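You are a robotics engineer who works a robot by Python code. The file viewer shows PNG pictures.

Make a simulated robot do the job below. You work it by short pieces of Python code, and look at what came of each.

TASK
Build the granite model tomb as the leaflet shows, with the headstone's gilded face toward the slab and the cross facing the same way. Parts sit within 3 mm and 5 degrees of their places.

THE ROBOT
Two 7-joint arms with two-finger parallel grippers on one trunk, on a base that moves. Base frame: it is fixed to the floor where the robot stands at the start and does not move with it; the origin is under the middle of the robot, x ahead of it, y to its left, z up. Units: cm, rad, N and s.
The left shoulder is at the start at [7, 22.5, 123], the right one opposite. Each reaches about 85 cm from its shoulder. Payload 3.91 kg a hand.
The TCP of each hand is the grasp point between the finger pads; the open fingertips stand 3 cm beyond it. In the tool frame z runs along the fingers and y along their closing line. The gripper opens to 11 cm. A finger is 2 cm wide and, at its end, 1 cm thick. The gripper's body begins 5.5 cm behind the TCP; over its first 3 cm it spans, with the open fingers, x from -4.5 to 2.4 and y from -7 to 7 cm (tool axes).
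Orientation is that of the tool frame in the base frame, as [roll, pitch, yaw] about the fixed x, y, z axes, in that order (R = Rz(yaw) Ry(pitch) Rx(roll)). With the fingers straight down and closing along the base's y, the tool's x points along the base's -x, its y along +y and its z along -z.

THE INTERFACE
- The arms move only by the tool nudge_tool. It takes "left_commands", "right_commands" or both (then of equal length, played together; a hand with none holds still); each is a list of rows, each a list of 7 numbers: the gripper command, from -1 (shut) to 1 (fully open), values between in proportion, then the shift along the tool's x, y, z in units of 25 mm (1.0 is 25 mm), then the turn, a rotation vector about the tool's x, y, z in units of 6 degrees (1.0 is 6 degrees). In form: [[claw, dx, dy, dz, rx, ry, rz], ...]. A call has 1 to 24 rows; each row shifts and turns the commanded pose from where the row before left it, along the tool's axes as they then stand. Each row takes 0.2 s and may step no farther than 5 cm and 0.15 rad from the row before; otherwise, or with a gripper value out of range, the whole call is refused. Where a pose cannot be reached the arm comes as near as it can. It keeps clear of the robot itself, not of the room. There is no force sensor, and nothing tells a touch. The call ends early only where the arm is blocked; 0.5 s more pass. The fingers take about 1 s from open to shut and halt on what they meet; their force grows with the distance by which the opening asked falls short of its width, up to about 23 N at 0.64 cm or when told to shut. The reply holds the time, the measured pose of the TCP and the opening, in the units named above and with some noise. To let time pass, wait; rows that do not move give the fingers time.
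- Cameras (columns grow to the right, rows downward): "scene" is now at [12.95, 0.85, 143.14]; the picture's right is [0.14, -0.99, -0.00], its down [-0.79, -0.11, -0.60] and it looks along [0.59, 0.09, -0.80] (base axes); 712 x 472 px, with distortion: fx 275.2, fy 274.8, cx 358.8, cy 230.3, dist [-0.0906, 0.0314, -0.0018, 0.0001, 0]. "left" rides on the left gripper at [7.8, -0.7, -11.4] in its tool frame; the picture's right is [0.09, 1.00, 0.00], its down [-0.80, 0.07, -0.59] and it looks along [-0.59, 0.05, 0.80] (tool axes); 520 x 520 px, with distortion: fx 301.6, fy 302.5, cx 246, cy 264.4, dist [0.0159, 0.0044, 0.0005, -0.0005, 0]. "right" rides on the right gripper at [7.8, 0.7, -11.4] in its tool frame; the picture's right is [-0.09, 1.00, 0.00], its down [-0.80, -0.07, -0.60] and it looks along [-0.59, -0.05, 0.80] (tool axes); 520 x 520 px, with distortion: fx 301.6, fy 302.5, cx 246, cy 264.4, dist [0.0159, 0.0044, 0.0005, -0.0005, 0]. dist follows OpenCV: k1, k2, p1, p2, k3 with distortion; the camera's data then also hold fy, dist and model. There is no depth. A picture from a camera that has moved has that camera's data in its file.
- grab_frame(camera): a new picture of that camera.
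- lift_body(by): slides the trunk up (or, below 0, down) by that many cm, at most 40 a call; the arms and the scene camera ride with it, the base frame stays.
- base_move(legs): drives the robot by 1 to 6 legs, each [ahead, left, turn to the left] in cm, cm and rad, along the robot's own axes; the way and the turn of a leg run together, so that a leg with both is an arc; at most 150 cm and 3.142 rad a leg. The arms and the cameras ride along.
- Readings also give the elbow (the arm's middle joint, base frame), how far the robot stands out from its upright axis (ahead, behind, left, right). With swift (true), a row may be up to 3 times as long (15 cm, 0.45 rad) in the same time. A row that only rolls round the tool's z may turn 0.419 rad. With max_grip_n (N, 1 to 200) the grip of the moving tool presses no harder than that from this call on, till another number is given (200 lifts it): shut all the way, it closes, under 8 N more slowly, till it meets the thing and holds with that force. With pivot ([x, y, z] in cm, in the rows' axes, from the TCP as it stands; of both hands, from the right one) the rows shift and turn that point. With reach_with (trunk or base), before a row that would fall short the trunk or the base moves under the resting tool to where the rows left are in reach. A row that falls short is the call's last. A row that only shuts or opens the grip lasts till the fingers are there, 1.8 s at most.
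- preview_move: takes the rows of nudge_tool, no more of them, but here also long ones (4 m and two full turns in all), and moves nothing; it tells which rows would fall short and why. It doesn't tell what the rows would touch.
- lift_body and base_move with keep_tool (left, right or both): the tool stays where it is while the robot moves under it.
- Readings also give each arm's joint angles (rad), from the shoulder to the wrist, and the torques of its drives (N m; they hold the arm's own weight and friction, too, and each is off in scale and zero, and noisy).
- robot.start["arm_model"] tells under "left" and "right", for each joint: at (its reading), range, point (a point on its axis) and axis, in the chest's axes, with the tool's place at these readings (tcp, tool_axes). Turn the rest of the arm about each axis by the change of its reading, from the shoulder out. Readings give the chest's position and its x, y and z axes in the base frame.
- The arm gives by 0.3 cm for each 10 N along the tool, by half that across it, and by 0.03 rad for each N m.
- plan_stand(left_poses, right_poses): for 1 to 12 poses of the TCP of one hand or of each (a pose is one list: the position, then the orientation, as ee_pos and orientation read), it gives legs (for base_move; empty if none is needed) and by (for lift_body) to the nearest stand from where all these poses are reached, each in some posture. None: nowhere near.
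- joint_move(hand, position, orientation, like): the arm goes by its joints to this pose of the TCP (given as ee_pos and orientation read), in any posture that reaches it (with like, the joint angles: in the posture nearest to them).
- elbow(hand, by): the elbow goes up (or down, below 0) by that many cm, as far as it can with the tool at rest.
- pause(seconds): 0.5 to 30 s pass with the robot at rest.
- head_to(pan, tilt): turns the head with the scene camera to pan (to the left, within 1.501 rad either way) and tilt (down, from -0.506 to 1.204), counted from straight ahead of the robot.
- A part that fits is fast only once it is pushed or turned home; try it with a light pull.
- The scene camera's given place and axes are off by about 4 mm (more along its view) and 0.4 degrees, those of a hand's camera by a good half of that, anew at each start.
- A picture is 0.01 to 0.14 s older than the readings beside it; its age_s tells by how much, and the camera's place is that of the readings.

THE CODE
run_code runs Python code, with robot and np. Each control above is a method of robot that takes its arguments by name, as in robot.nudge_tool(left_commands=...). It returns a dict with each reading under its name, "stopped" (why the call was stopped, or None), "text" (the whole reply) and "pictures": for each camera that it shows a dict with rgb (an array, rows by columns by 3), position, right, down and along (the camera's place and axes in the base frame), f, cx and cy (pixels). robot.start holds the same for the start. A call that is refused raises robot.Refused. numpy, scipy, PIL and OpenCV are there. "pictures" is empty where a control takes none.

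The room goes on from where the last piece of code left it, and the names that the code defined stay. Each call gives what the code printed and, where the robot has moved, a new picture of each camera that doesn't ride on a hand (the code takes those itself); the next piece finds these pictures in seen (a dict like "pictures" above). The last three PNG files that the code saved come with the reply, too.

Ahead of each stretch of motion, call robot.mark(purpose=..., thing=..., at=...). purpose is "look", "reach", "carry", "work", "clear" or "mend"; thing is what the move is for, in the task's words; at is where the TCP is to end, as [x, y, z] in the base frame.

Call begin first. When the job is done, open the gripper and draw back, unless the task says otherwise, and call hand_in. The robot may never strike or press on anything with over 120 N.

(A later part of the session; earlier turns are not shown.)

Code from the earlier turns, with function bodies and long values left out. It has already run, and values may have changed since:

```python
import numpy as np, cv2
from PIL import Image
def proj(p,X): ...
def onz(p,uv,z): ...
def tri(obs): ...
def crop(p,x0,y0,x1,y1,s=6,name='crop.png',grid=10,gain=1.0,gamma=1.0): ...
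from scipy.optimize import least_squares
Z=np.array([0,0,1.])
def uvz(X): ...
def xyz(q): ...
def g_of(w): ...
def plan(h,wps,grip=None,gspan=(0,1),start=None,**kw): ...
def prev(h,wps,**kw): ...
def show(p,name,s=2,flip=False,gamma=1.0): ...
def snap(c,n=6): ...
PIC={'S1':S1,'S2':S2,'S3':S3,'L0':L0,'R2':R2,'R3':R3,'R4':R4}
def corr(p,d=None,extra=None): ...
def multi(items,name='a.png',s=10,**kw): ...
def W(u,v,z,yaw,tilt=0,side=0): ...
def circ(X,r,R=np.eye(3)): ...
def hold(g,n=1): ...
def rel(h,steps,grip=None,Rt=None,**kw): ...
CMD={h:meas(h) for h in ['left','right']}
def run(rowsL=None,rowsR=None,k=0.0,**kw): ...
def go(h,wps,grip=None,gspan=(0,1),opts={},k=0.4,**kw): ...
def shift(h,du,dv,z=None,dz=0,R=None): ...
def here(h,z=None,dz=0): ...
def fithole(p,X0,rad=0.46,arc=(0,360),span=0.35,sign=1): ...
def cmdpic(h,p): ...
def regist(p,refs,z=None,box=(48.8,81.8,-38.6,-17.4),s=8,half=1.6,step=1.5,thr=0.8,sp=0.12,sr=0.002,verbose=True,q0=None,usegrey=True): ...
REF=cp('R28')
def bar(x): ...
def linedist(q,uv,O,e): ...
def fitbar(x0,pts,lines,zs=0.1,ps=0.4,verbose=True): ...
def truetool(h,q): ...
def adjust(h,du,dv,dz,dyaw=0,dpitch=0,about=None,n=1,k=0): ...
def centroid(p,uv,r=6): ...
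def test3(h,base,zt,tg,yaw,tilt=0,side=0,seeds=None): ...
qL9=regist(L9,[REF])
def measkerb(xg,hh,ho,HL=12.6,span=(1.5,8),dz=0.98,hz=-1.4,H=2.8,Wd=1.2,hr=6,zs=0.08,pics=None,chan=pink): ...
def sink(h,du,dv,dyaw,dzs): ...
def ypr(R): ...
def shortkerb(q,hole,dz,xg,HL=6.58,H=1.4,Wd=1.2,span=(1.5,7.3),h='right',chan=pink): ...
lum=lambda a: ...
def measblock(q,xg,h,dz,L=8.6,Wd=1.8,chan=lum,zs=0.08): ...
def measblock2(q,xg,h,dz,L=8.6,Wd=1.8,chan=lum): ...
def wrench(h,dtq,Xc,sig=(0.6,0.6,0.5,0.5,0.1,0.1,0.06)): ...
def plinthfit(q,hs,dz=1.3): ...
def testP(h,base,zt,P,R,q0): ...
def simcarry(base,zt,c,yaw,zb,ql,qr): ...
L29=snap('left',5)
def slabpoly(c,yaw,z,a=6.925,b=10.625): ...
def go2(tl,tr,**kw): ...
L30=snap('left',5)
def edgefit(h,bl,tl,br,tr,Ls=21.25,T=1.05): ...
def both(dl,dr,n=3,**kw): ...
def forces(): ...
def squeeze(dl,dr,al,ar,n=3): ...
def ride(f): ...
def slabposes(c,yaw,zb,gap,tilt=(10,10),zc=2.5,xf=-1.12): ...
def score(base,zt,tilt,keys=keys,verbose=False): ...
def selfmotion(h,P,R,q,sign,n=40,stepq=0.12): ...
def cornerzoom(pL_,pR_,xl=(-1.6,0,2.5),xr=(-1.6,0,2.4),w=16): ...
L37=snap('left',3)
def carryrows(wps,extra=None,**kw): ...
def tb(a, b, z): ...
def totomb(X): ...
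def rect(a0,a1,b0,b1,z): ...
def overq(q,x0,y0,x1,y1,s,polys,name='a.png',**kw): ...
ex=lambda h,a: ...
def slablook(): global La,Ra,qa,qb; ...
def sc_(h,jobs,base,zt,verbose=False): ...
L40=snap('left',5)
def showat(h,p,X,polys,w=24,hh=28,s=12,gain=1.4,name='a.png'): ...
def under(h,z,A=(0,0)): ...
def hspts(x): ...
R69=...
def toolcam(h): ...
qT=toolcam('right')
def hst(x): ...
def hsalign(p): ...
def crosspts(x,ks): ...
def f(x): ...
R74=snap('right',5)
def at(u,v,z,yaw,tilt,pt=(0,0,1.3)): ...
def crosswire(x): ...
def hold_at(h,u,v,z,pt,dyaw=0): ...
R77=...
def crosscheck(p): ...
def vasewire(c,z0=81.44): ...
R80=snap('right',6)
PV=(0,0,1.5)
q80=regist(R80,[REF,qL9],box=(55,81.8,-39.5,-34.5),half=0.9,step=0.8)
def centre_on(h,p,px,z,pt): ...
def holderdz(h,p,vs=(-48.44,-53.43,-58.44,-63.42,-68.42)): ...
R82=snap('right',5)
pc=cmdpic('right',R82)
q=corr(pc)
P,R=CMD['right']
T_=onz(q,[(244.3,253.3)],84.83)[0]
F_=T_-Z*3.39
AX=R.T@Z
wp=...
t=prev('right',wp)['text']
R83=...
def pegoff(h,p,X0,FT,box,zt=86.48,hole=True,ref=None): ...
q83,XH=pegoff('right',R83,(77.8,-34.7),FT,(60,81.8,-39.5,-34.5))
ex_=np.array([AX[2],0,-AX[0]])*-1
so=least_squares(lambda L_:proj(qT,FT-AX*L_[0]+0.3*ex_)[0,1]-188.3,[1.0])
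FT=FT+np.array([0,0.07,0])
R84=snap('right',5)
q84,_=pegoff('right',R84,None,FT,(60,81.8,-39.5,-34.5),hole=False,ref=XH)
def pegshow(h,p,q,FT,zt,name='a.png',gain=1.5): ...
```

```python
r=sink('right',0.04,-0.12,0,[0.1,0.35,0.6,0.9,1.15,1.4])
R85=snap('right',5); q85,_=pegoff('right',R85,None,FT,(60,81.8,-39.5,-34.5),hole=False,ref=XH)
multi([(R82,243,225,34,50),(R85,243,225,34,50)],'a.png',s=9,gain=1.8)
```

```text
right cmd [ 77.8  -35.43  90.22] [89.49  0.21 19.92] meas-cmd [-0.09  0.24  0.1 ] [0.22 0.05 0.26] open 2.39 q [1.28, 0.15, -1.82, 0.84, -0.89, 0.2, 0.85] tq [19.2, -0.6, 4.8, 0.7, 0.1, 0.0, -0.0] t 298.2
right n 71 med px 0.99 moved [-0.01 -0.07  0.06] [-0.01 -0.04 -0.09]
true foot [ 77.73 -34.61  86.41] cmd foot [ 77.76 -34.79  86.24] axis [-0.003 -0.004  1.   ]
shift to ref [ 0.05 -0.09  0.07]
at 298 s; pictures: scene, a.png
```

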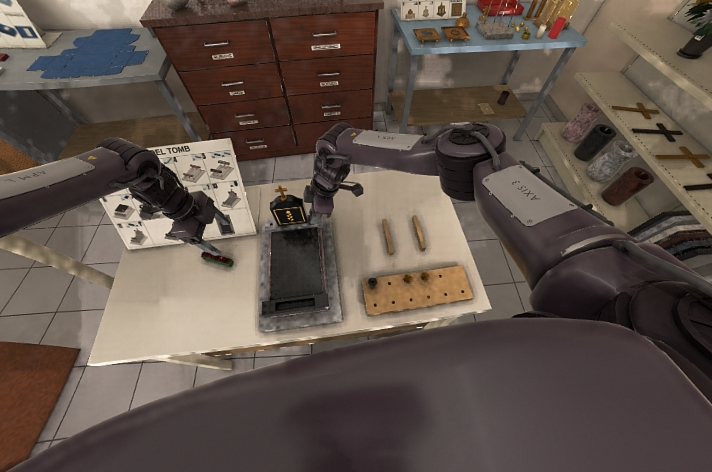

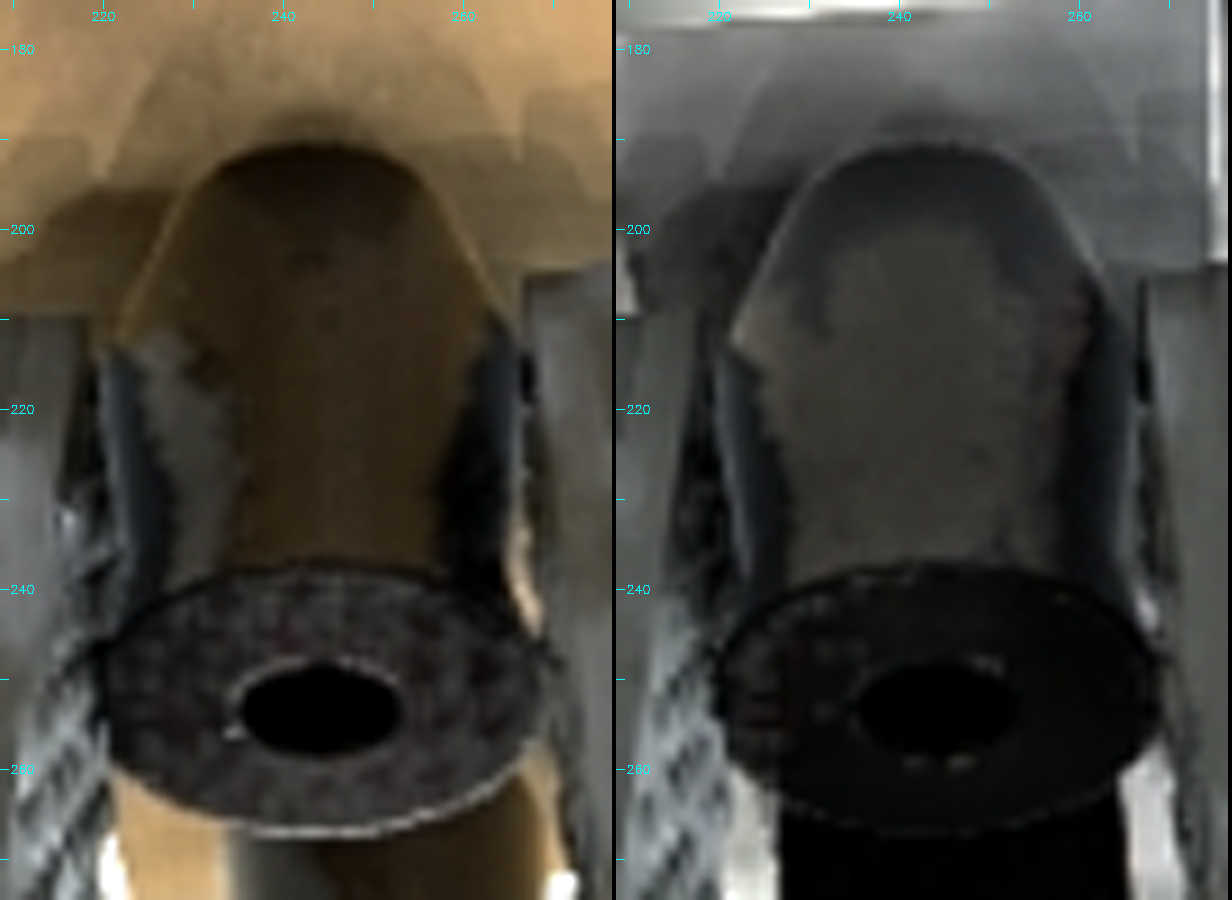

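```python
def flowerblob(p,X0,w=26):
    q=corr(p); c=proj(q,xyz(X0))[0]; x0,y0=int(c[0])-w,int(c[1])-w
    a=p['rgb'][max(y0,0):y0+2*w,max(x0,0):x0+2*w].astype(float); m=((a[...,2]/(a[...,0]+1))<0.27)&(a[...,0]>a[...,1])
    m=cv2.morphologyEx(m.astype(np.uint8),cv2.MORPH_CLOSE,np.ones((5,5),np.uint8)); ys,xs=np.nonzero(m)
    return np.array([xs.mean()+max(x0,0),ys.mean()+max(y0,0)]),np.sqrt(m.sum()/np.pi)/301.6*((xyz(X0)-q['position'])@q['along'])
for nm,v_,ps in[('f1',-58.45,[(R82,46),(R74,22),(L29,28),(L30,44),(PIC['R18'],28),(L37,26)]),('f2',-63.45,[(L29,30),(L30,46),(PIC['R18'],34),(PIC['R23'],26),(L37,28)])]:
    ob2=[]
    for p,w in ps:
        c,rad=flowerblob(p,(56.4,v_,84),w); ob2.append((corr(p),c)); print(c.round(1),round(rad,2),end='; ')
    X,e=tri(ob2); print('\n',nm,uvz(X).round(2),e)
multi([(R82,236,135,50,50),(L30,330,92,50,50)],'a.png',s=8,gain=1.7)
```

```text
[235.7 139.8] 1.1; [242.6 238.3] 1.01; [292.8  75.4] 1.2; [330.1  92.7] 1.2; [152.7 204.5] 1.11; [259.6  55.1] 1.23; 
 f1 [ 56.37 -58.58  83.29] [array([-0. , -5.5]), array([0.7, 0.2]), array([ 0.4, -1.1]), array([3. , 1.9]), array([-2.4,  1.5]), array([-0.3, -1.3])]
[215.1  65.8] 1.23; [198.2  78.8] 1.23; [125.8 116.4] 1.2; [156.8 208.9] 1.09; [179.6  60.8] 1.24; 
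 f2 [ 56.3  -63.58  83.34] [array([-0.3, -1.7]), array([3.5, 0.8]), array([-1.8,  0.7]), array([-1.1, -0.9]), array([-1.2, -1.4])]
at 298 s; pictures: a.png
```

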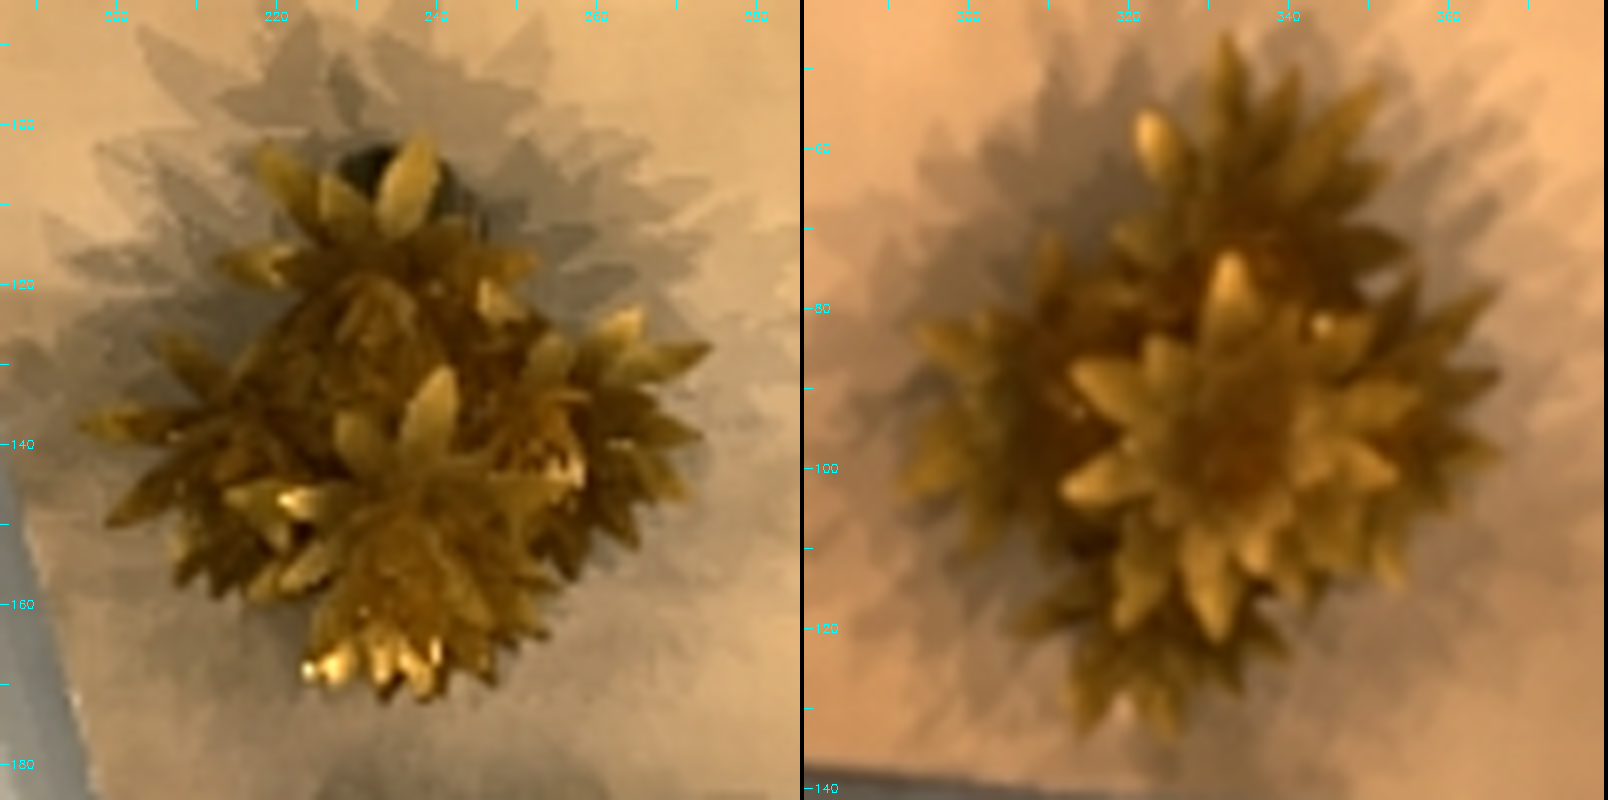

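```python
robot.mark(purpose='clear',thing='right vase',at=xyz([77,-38,95]).round(1).tolist())
r=rel('right',[(0,0,0.15),(0,0,0.05),(0,0,0)],grip=g_of(3.8))
robot.mark(purpose='reach',thing='left vase',at=xyz([56.45,-48,85.4]).round(1).tolist())
PF=(0,0,2.0)
wr=[shift('right',0,-1.8,dz=4.5),W(72,-46,96,89.5,20),at(56.35,-63.55,90.5,89.5,20,PF),at(56.35,-63.55,86.6,89.5,20,PF)]
wl=[W(64,-17,96.5,-96,16),at(57,-42,92,-90,20,PV),at(56.47,-48.46,89.8,-90,20,PV),at(56.47,-48.46,87.4,-90,20,PV)]
a=plan('right',wr,grip=g_of(4.0),blend=2.5); n=len(a); b=plan('left',wl,grip=g_of(4.0),blend=2.5,nmin=n+3,vmax=3.5)
print(len(a),len(b)); a=a+hold(a[-1][0],len(b)-len(a))
t=robot.preview_move(left_commands=b,right_commands=a)['text']; print(t)
if 'every row' in t:
    r=run(b,a,k=0.4)
    L41=snap('left',5); R86=snap('right',5); PIC['L41']=L41; PIC['R86']=R86
    showat('left',L41,xyz([56.47,-48.46,83.3]),vasewire((56.47,-48.46)),w=30,hh=40,s=11,gain=1.6)
    showat('right',R86,xyz([56.35,-63.55,82.8]),[circ(xyz([56.41,-63.45,81.44]),0.43),circ(xyz([56.35,-63.55,83.4]),1.2)],w=32,hh=36,s=11,gain=1.6,name='b.png')
    S17=snap('scene',4); c=proj(corr(S17),xyz([77.9,-28,93]))[0]; multi([(S17,c[0],c[1],40,36)],'c.png',s=11,gain=1.4)
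```

```text
right cmd [ 77.8  -35.43  90.42] [89.49  0.21 19.92] meas-cmd [0.07 0.09 0.02] [0.16 0.03 0.22] open 3.77 q [1.28, 0.16, -1.82, 0.85, -0.9, 0.2, 0.85] tq [21.7, -1.3, 5.7, 1.0, 0.5, 0.3, 0.0] t 299.1
13 16
every row is in reach
left cmd [ 56.47 -47.95  88.81] [-90.  -0. -20.] meas-cmd [ 0.21  0.24 -0.01] [-0.18  0.02 -0.16] open 3.98 q [1.21, 0.12, -1.92, 1.48, -0.81, -0.2, 1.16] tq [15.5, -1.2, 8.3, 2.6, 0.3, 0.4, 0.2] t 303.5
right cmd [ 56.34 -64.23  88.48] [89.5   0.17 20.  ] meas-cmd [-0.04  0.01  0.08] [-0.02  0.05  0.24] open 4.0 q [1.21, 1.28, -1.98, 1.89, -0.65, -0.03, 0.59] tq [9.5, 3.3, 5.7, 3.4, 0.4, 0.2, -0.0] t 303.5
at 303 s; pictures: scene, a.png, b.png, c.png
```

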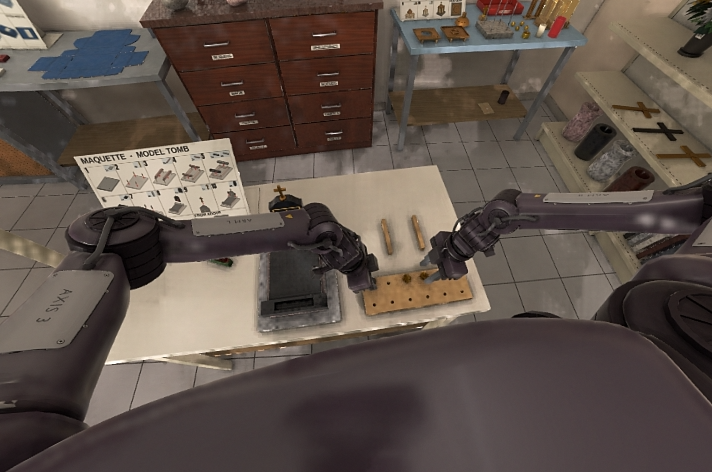

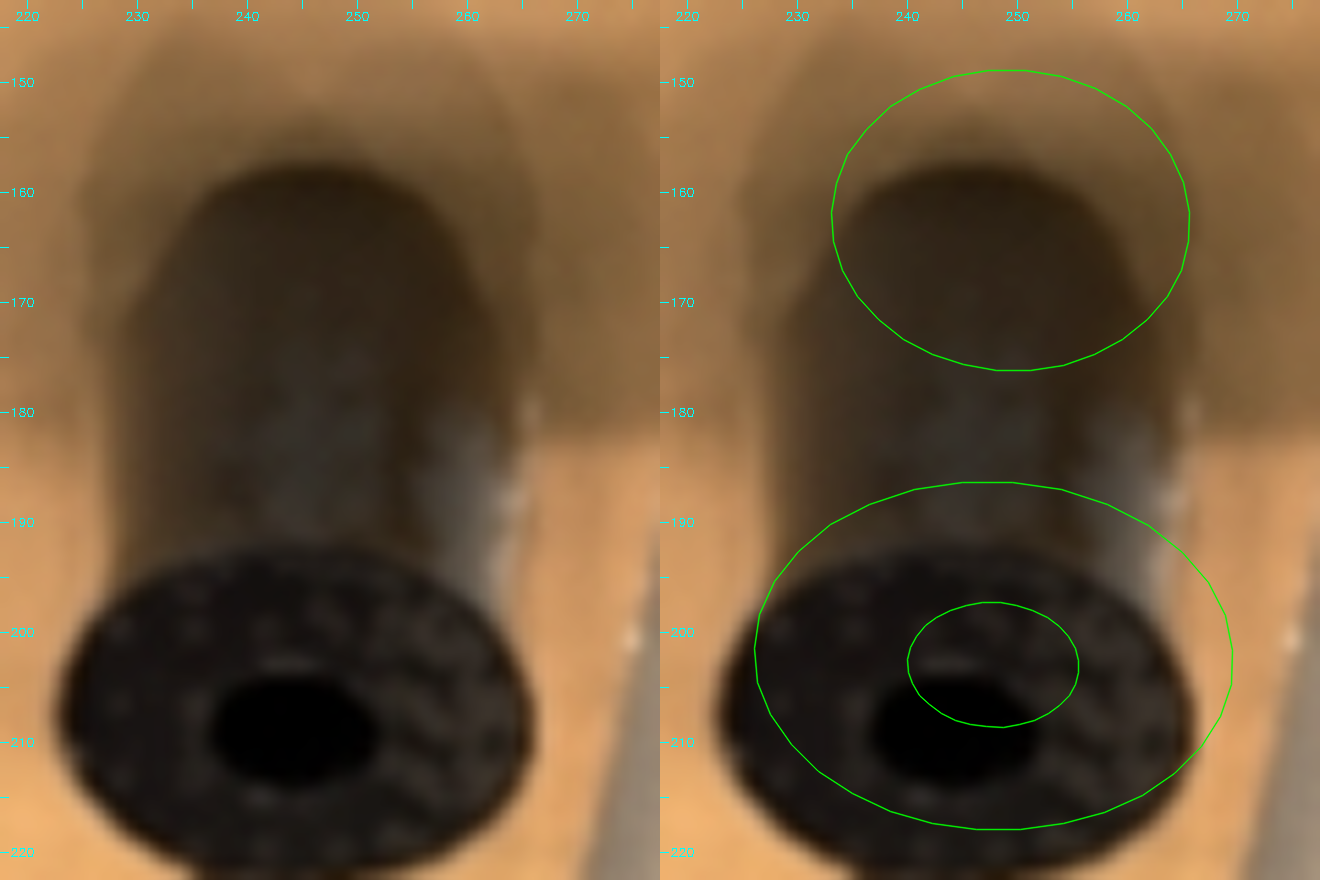

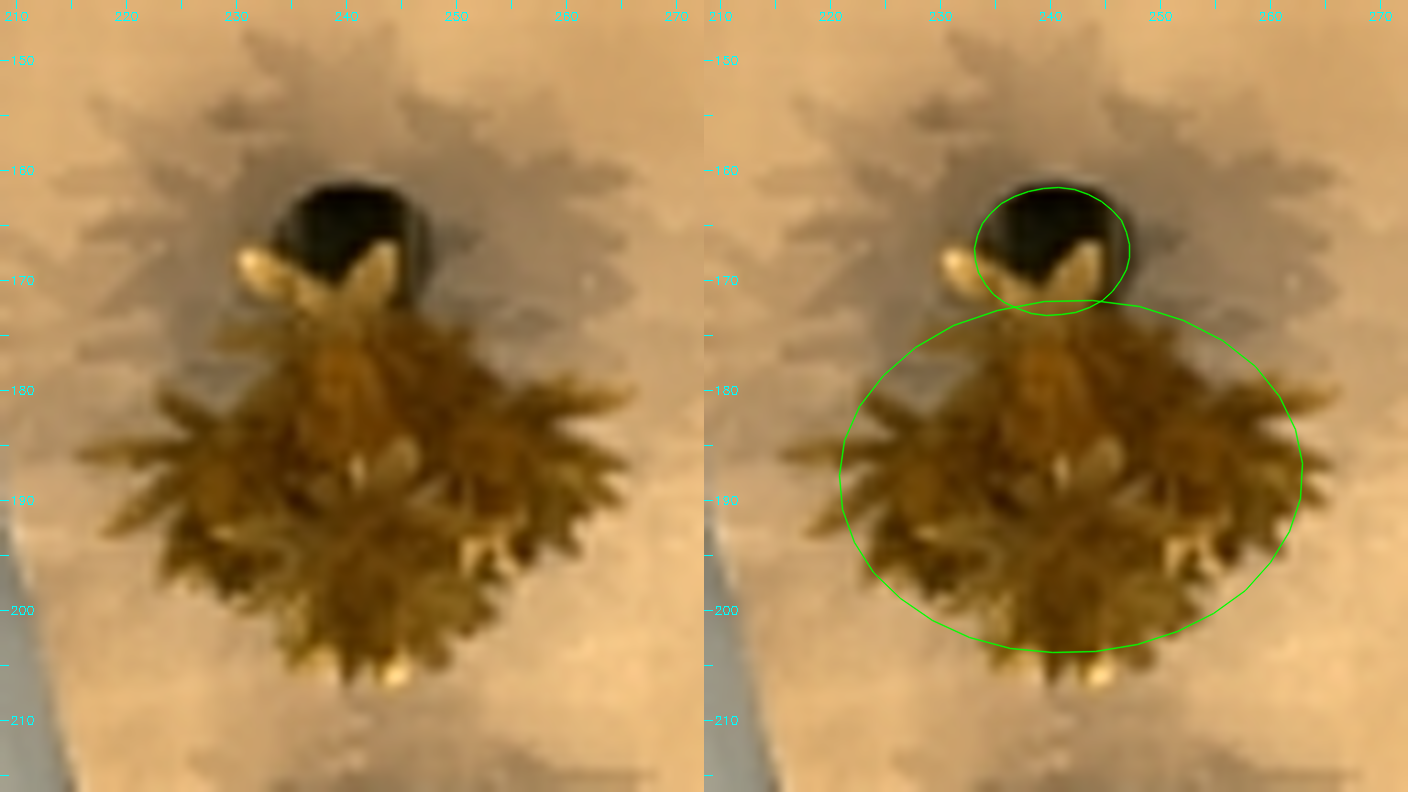

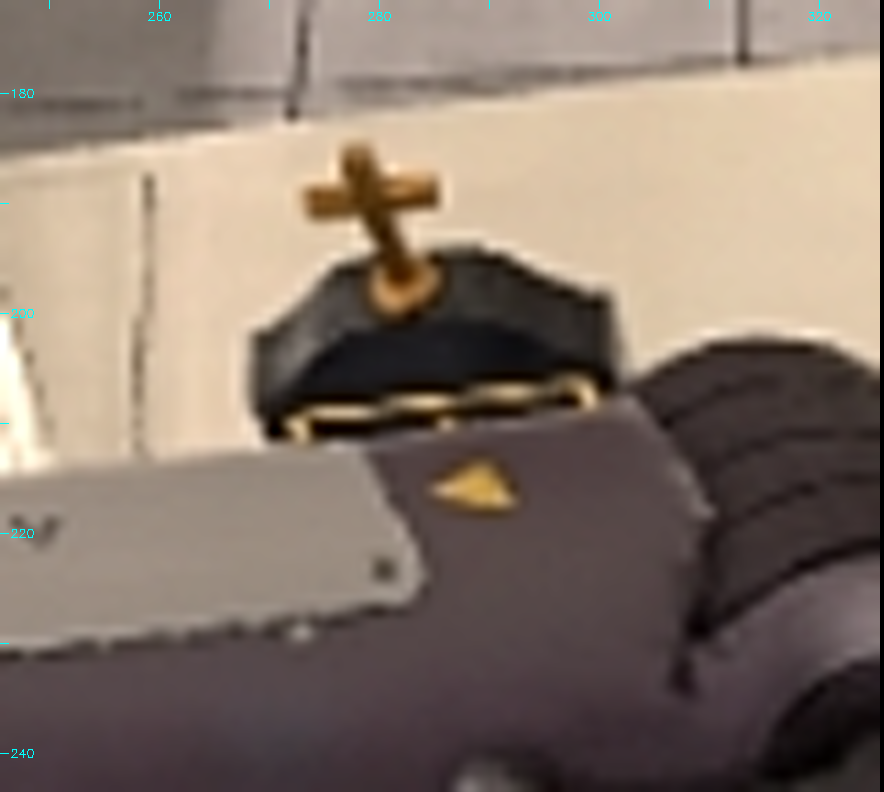

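```python
dzh=holderdz('left',L41)
dzh=float(np.clip(dzh,-0.3,0.3))*0.7
d=centre_on('left',L41,(244.3,209.1),84.83-dzh,PV); print(d)
r=go('left',[shift('left',d[0],d[1],dz=-1.0),shift('left',d[0],d[1],dz=-3.4-dzh)],grip=g_of(3.4),vmax=1.5,acc=0.7,k=0,blend=0.5)
r=run(rowsL=hold(-1))
L42=snap('left',5); PIC['L42']=L42; dzh=holderdz('left',L42)
crop(L42,212,176,282,280,9,'a.png',grid=5,gain=2.0); show(L42,'b.png')
```

```text
-48.44 [156.7 160.5] [ 50.79 -48.88  81.44] 0.41 0.85
-53.43 [167.5 216.3] [ 50.77 -53.89  81.44] 0.39 0.73
-58.44 [170.2 249. ] [ 50.44 -58.06  81.44] 0.39 0.19
hand higher than thought by -0.06
[-0.24101029 -0.54129744 -2.52287277]
left cmd [ 56.31 -48.39  85.45] [-90.07   0.01 -20.06] meas-cmd [-0.03  0.06  0.06] [ 0.41 -0.11  0.13] open 3.41 q [1.16, 0.08, -1.97, 1.39, -0.75, -0.19, 1.13] tq [14.0, -3.3, 7.8, 2.6, 0.6, 0.2, 0.2] t 304.6
left cmd [ 56.31 -48.39  85.45] [-90.07   0.01 -20.06] meas-cmd [0.01 0.06 0.1 ] [ 0.46 -0.03  0.3 ] open 2.38 q [1.16, 0.07, -1.97, 1.39, -0.75, -0.19, 1.13] tq [13.8, -4.0, 7.3, 3.8, 0.5, 0.6, 0.3] t 305.9
-48.44 [150.2 190.5] [ 50.97 -48.71  81.44] 0.41 0.85
-53.43 [162.8 246.7] [ 50.9  -53.71  81.44] 0.39 0.74
hand higher than thought by -0.03
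at 306 s; pictures: scene, a.png, b.png
```

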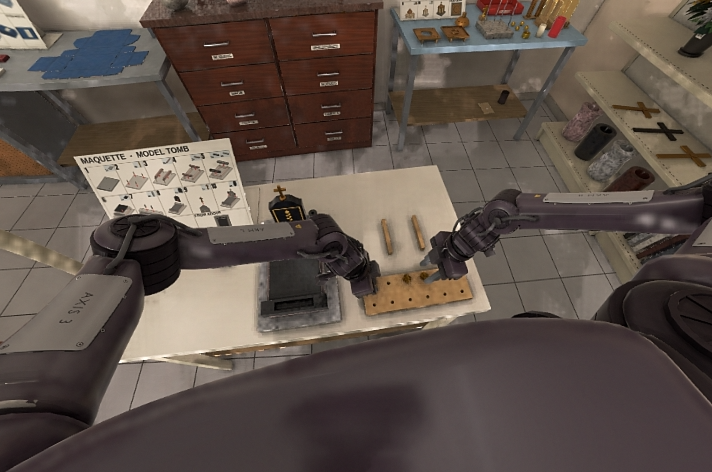

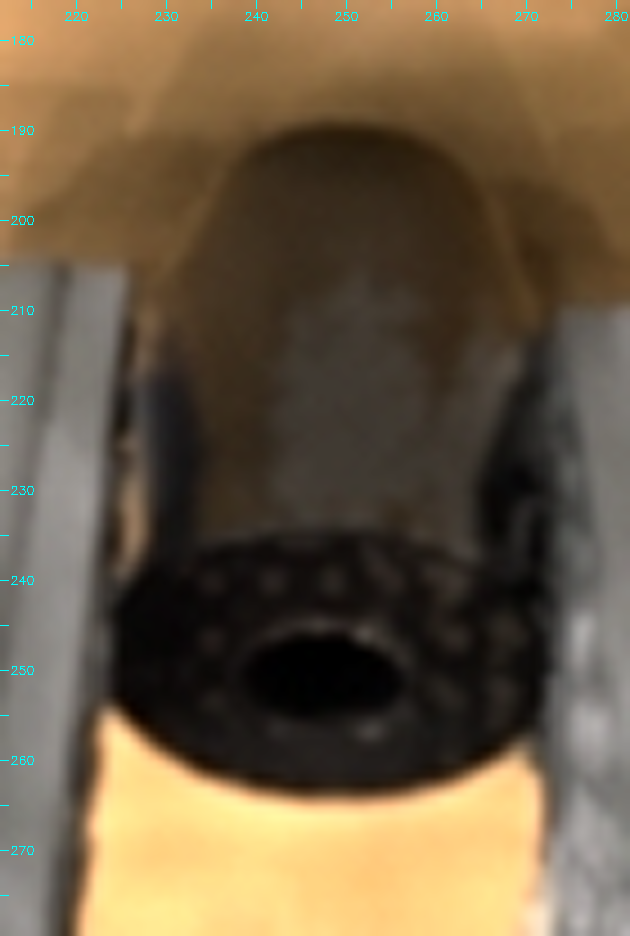

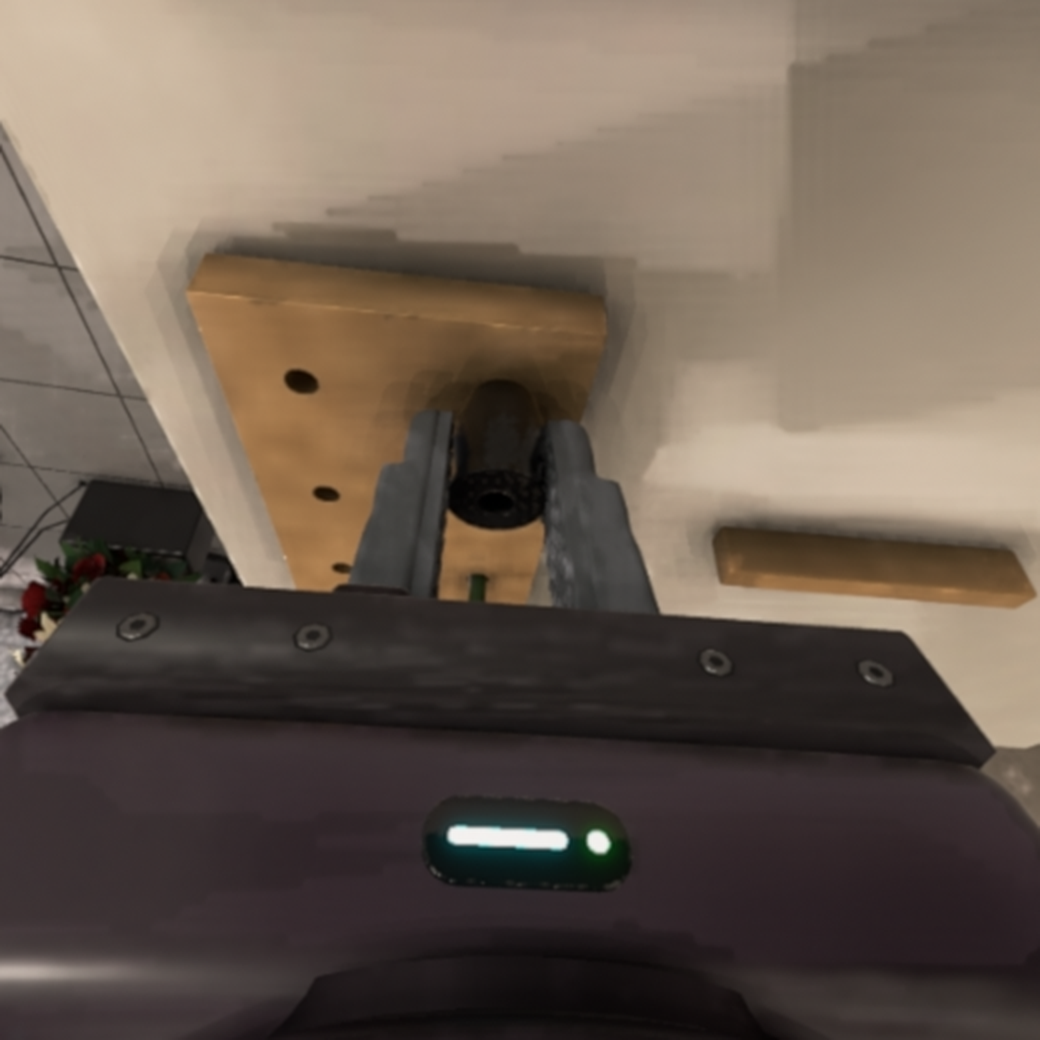

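```python
pc=cmdpic('left',L42); q=corr(pc); P,R=CMD['left']
T_=onz(q,[(247.6,250.3)],84.85)[0]; F_=T_-Z*3.39; FT=R.T@(F_-P); AX=R.T@Z; print(FT.round(2),uvz(F_).round(2))
print('foot radius',uvz(F_-onz(q,[(250.3,189.2)],81.46)[0]).round(2))
robot.mark(purpose='carry',thing='left vase',at=xyz([77.95,-21,90.5]).round(1).tolist())
wp=[here('left',dz=4.8),hold_at('left',58.5,-42,89.3,FT),hold_at('left',67,-20.5,90.5,FT),hold_at('left',77.5,-19,90.5,FT),hold_at('left',77.93,-21.5,90.0,FT),hold_at('left',77.93,-21.5,89.0,FT)]
t=prev('left',wp)['text']
if 'every row' in t:
    r=go('left',wp,acc=1.0,vmax=3.5)
    L43=snap('left',6); PIC['L43']=L43; show(L43,'b.png',gamma=0.8); crop(L43,200,130,300,280,6,'a.png',gain=1.5,gamma=0.8)
    q43,XH=pegoff('left',L43,(77.93,-21.55),FT,(60,81.8,-21.5,-16.5))
```

```text
[ 1.   -0.02  3.88] [ 56.3  -48.79  81.46]
foot radius [ 0.02 -0.78  0.  ]
15 every row is in reach
left cmd [ 77.94 -21.11  92.99] [-90.07   0.01 -20.06] meas-cmd [-0.03  0.3  -0.15] [0.26 0.04 0.04] open 2.38 q [1.42, 0.32, -2.03, 0.86, -0.89, 0.51, 0.59] tq [21.7, 0.8, 6.3, -1.3, 0.3, 0.3, 0.3] t 309.7
left n 52 med px 0.35 moved [0.07 0.13 0.03] [ 0.03  0.03 -0.03]
true foot [ 77.95 -21.08  88.93] cmd foot [ 77.92 -21.38  88.94] axis [ 0.001 -0.002  1.   ]
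hole px [249.5 175.9] by regist [ 77.93 -21.49  86.48] shift [-0.02 -0.41 -2.45] | by cmd [-0.02 -0.42 -2.46]
at 310 s; pictures: scene, b.png, a.png
```

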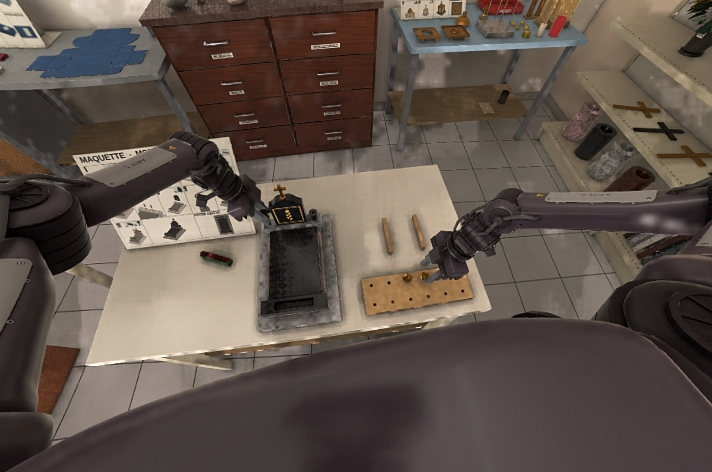

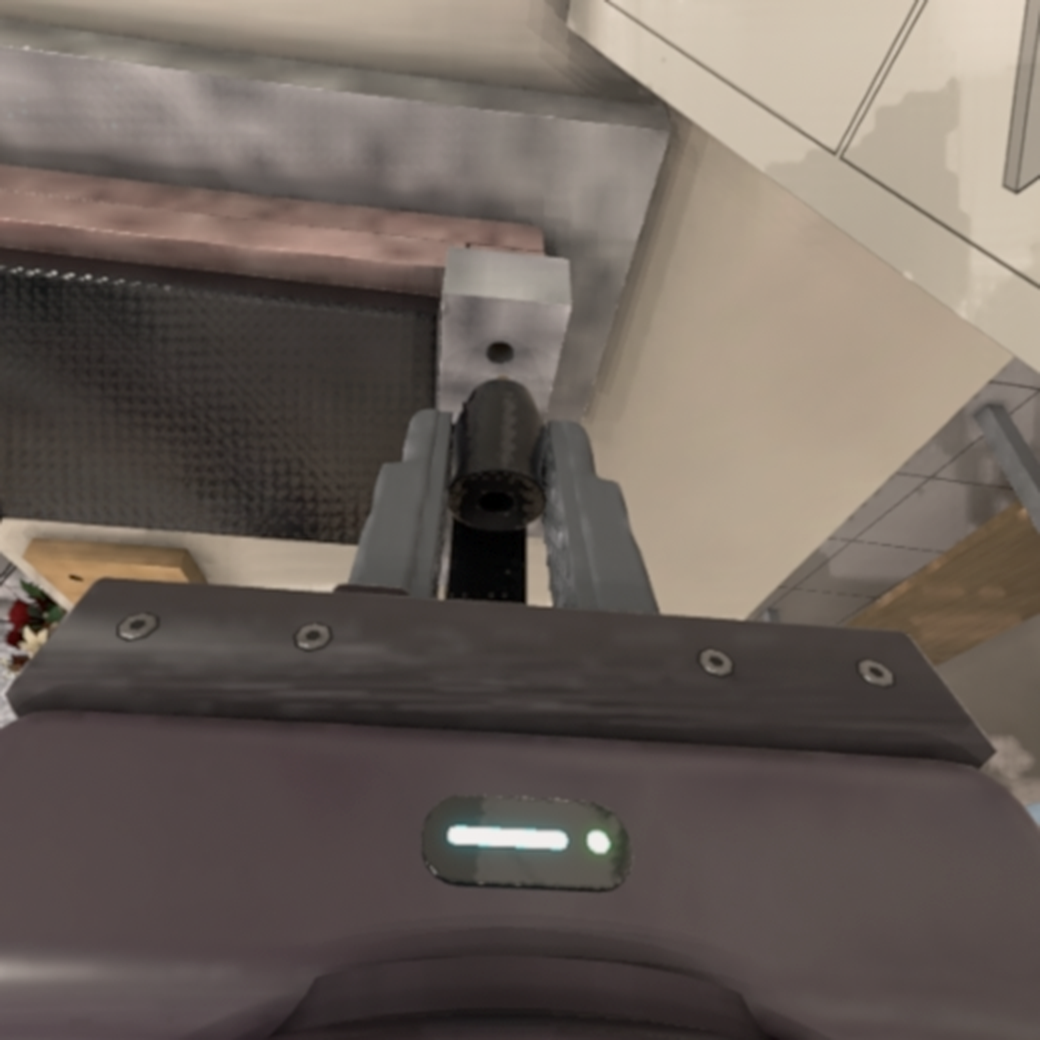

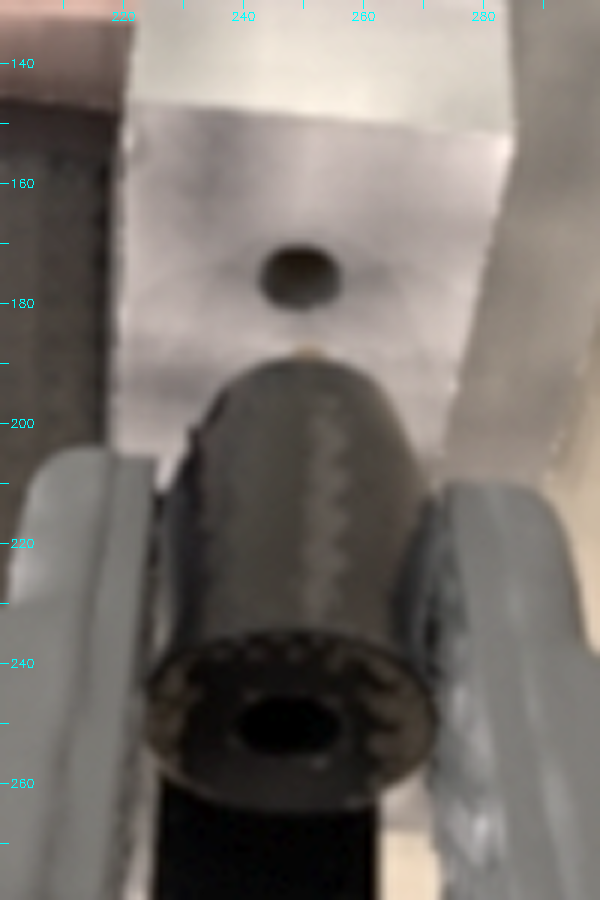

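```python
qTL=toolcam('left'); ex_=-np.array([AX[2],0,-AX[0]])
print(proj(qTL,FT-AX*0.85+0.3*ex_), 'seen (251,187.3)')
FT=FT-0.05*ex_
r=adjust('left',-0.02,-0.34,-1.25,n=3)
L44=snap('left',5); q44,_=pegoff('left',L44,None,FT,(60,81.8,-21.5,-16.5),hole=False,ref=XH); pegshow('left',L44,q44,FT,86.48)
```

```text
[[250.27440364 185.15812446]] seen (251,187.3)
left cmd [ 77.91 -21.33  91.68] [-89.97   0.02 -20.04] meas-cmd [-0.02  0.08  0.2 ] [ 0.17 -0.05  0.02] open 2.38 q [1.4, 0.3, -2.04, 0.83, -0.87, 0.51, 0.58] tq [22.5, -0.0, 5.4, -1.6, 0.2, 0.5, 0.3] t 310.8
left n 50 med px 0.38 moved [ 0.05  0.25 -0.06] [ 0.06 -0.    0.01]
true foot [ 77.87 -21.44  87.86] cmd foot [ 77.9  -21.77  87.69] axis [ 0.002 -0.002  1.   ]
shift to ref [ 0.06 -0.05 -1.38]
at 311 s; pictures: scene, a.png
```

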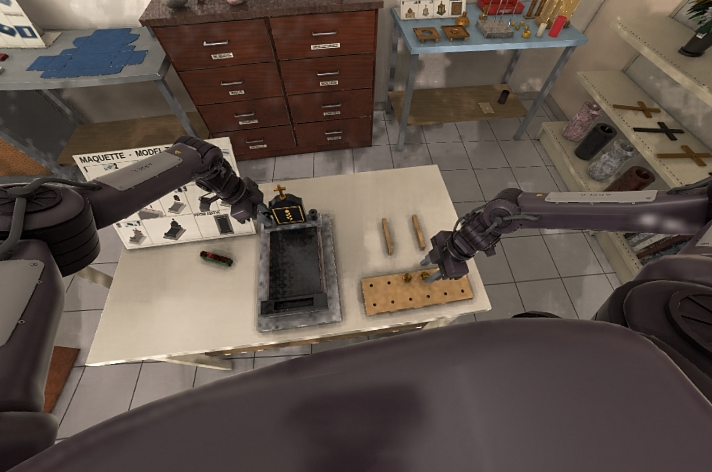

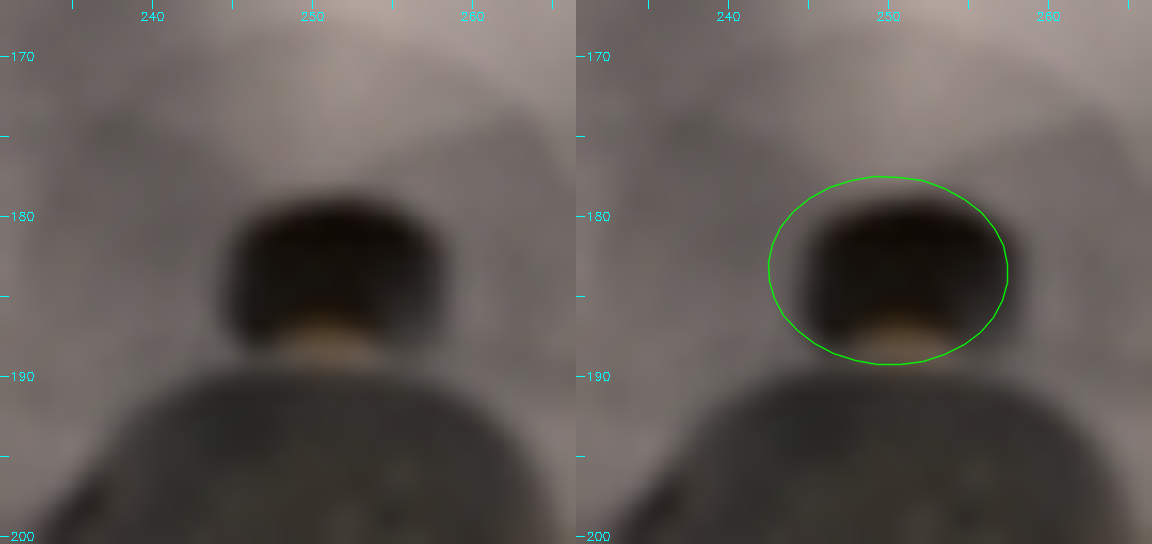

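```python
r=sink('left',0.03,0.0,0,[0.3,0.55,0.8,1.1,1.35,1.6])
L45=snap('left',5); q45,_=pegoff('left',L45,None,FT,(60,81.8,-21.5,-16.5),hole=False,ref=XH)
multi([(L42,249,225,34,50),(L45,249,225,34,50)],'a.png',s=9,gain=1.8)
```

```text
left cmd [ 77.94 -21.33  90.08] [-89.97   0.02 -20.04] meas-cmd [-0.13  0.06  0.4 ] [ 0.13 -0.05 -0.04] open 2.38 q [1.37, 0.27, -2.05, 0.77, -0.86, 0.52, 0.57] tq [18.4, -0.4, 3.4, -1.4, 0.2, 0.1, 0.1] t 312.1
left n 50 med px 0.5 moved [ 0.05  0.23 -0.03] [ 0.06 -0.01 -0.06]
true foot [ 77.85 -21.5   86.54] cmd foot [ 77.93 -21.77  86.09] axis [ 0.003 -0.001  1.   ]
shift to ref [ 0.09  0.01 -0.06]
at 312 s; pictures: scene, a.png
```

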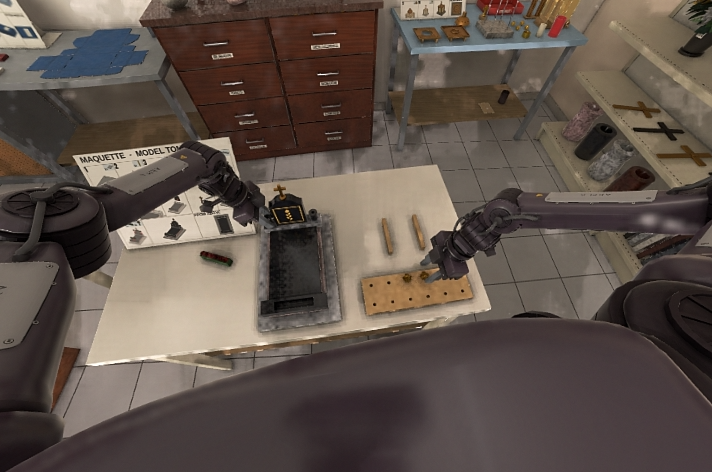

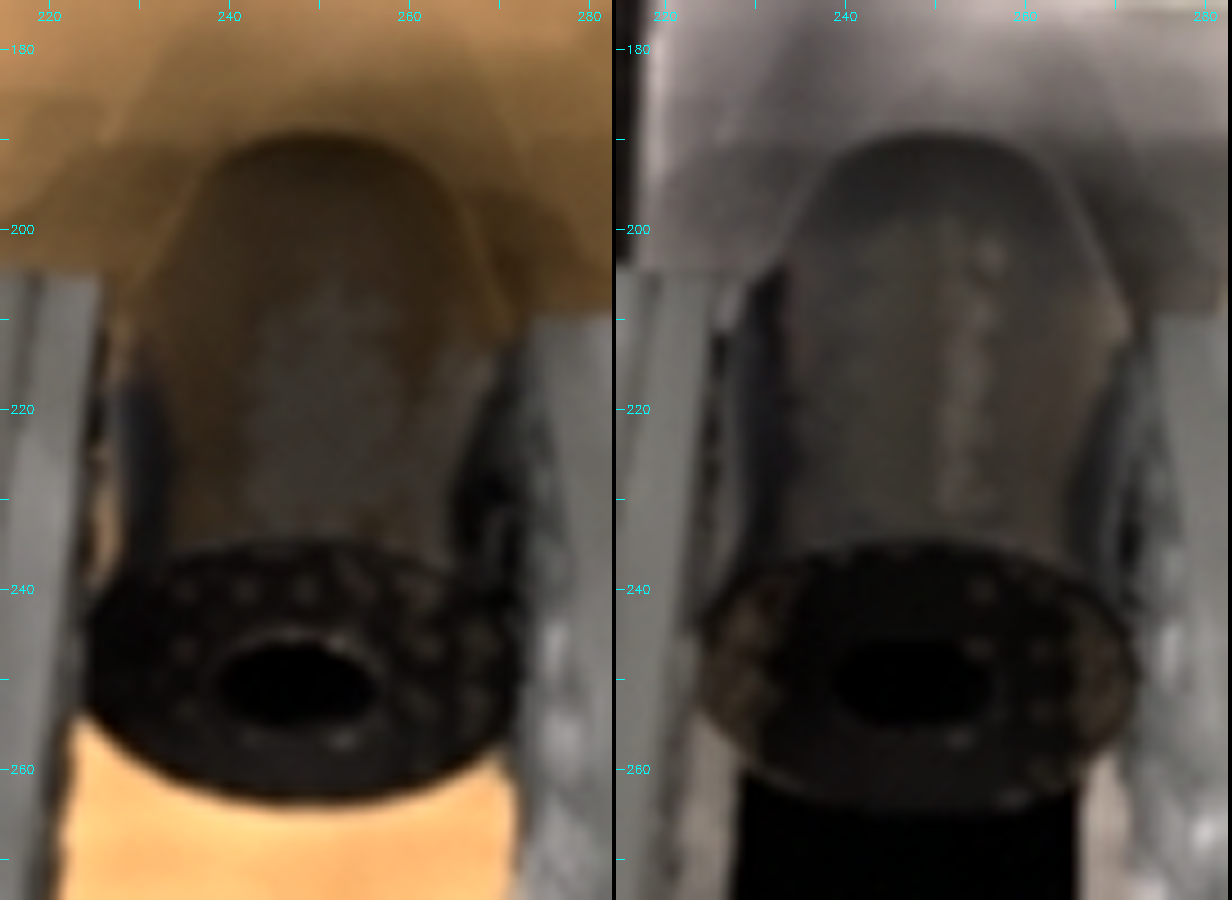

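```python
multi([(L40,285,198,42,52),(R69,40,236,40,28)],'a.png',s=9,gain=1.6,gamma=0.8,grid=5)
multi([(R77,302,250,24,32),(R80,276,262,20,28)],'b.png',s=12,gain=1.4,gamma=0.8,grid=5)
for k_ in['L12','L17','L24','L7','L13']:
    p=PIC[k_]; print(k_,uvz(p['position']).round(0),proj(p,xyz([70.5,-3.7,81]))[0].round())
```

```text
L12 [ 57.  15. 104.] [ 40. 228.]
L17 [ 49.   7. 105.] [479. 214.]
L24 [63.  9. 99.] [332. 261.]
L7 [ 58. -22. 101.] [462. 258.]
L13 [ 56.  16. 105.] [ 26. 236.]
at 312 s; pictures: a.png, b.png
```

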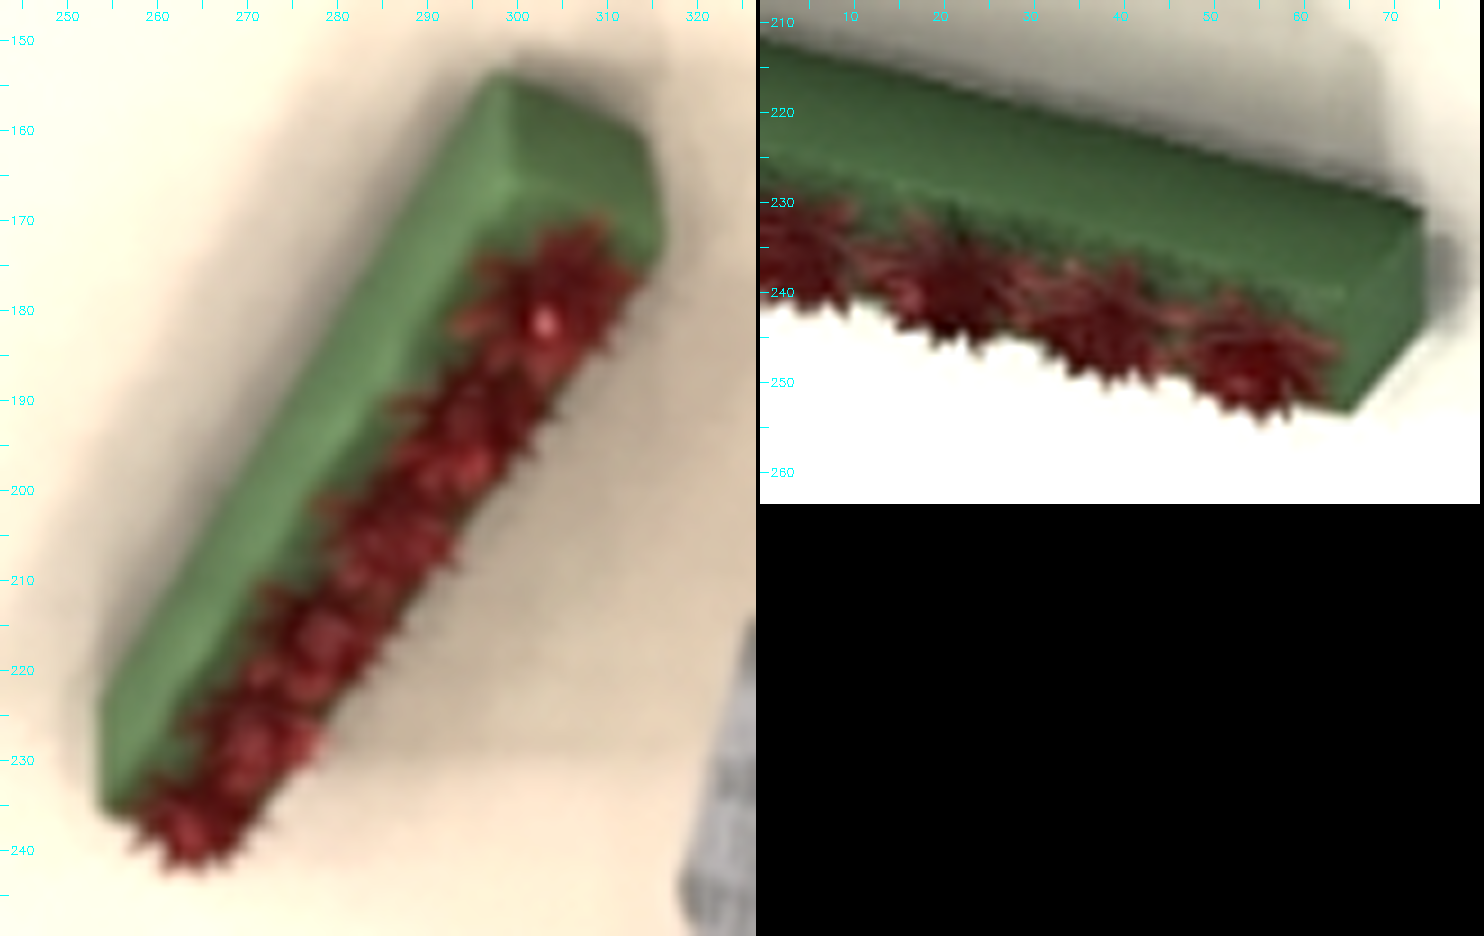

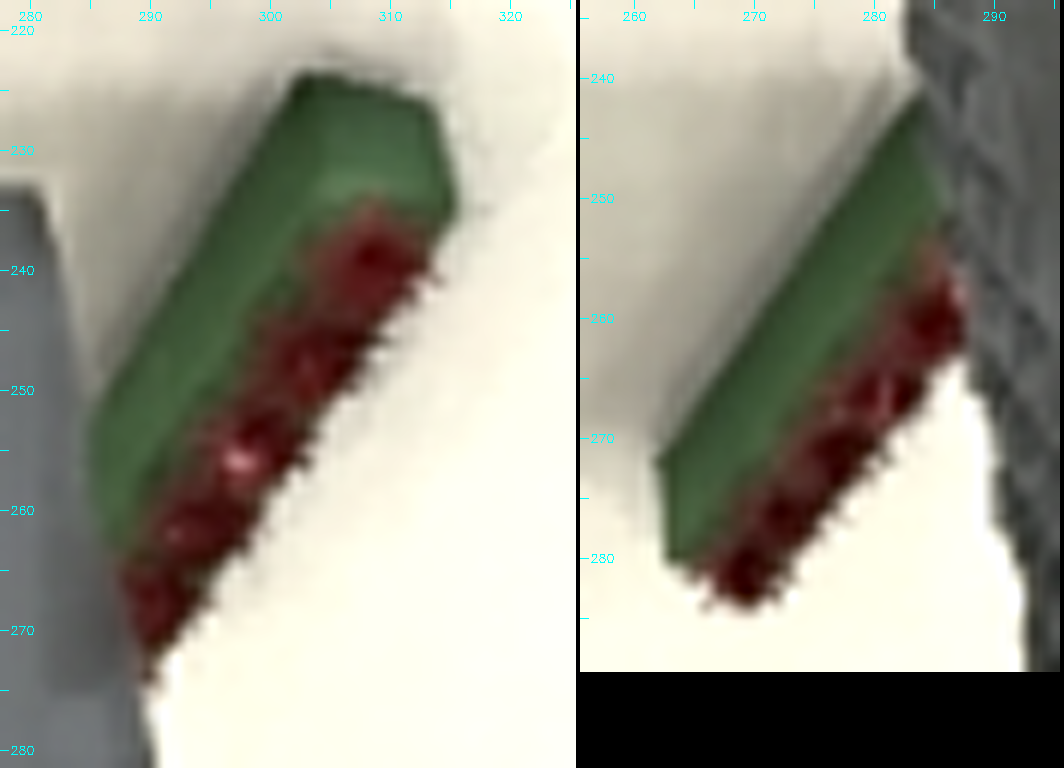

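```python
def strippts(x,ks):
    u,v,y,L_,w,h=x; e=xyz([np.cos(y),np.sin(y),0]); n=xyz([np.sin(y),-np.cos(y),0]); c=xyz([u,v,79.85])
    return np.array([c+e*a*L_/2+n*b*w/2+Z*h*t for a,b,t in ks])
OS=[(corr(L40),[((1,-1,0),(297,153)),((1,1,0),(314,160.5)),((1,1,1),(316.8,173)),((1,-1,1),(298.5,166)),((-1,-1,0),(253.3,223)),((-1,-1,1),(253.3,236))]),
    (corr(R69),[((-1,1,0),(73.3,231)),((-1,-1,0),(73.5,243.5)),((-1,-1,1),(65,253.8)),((-1,1,1),(65,240))]),
    (corr(R77),[((-1,1,0),(302.5,223.3)),((-1,-1,0),(313.5,226)),((-1,-1,1),(315.8,235)),((1,1,0),(284.8,253))]),
    (corr(R80),[((1,1,0),(261.8,271.8)),((1,1,1),(262.7,280.3))])]
f=lambda x: np.r_[np.concatenate([(proj(corr(q,np.r_[x[6+3*i:9+3*i],0,0,0]),strippts(x[:6],[k for k,_ in O]))-[p for _,p in O]).ravel()/0.6 for i,(q,O) in enumerate(OS)]),x[6:]/0.12]
so=least_squares(f,[70.5,-3.7,1.15,9.7,1.9,2.0]+[0]*12); STX=so.x[:6]; print(STX.round(2),np.degrees(STX[2]).round(1),np.abs(so.fun).max().round(1))
TR=lambda z: rect(-12.65-1.075,-12.65+1.075,-5.03,5.03,z)
a=overq(q80,415,60,520,215,6,[TR(86.48)],gain=2.5,gamma=0.7,name='a.png')
show(PIC['L17'],'b.png',gamma=0.6)
```

```text
[71.5  -3.63  1.16  9.05  1.82  2.15] 66.2 13.1
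at 312 s; pictures: a.png, b.png
```

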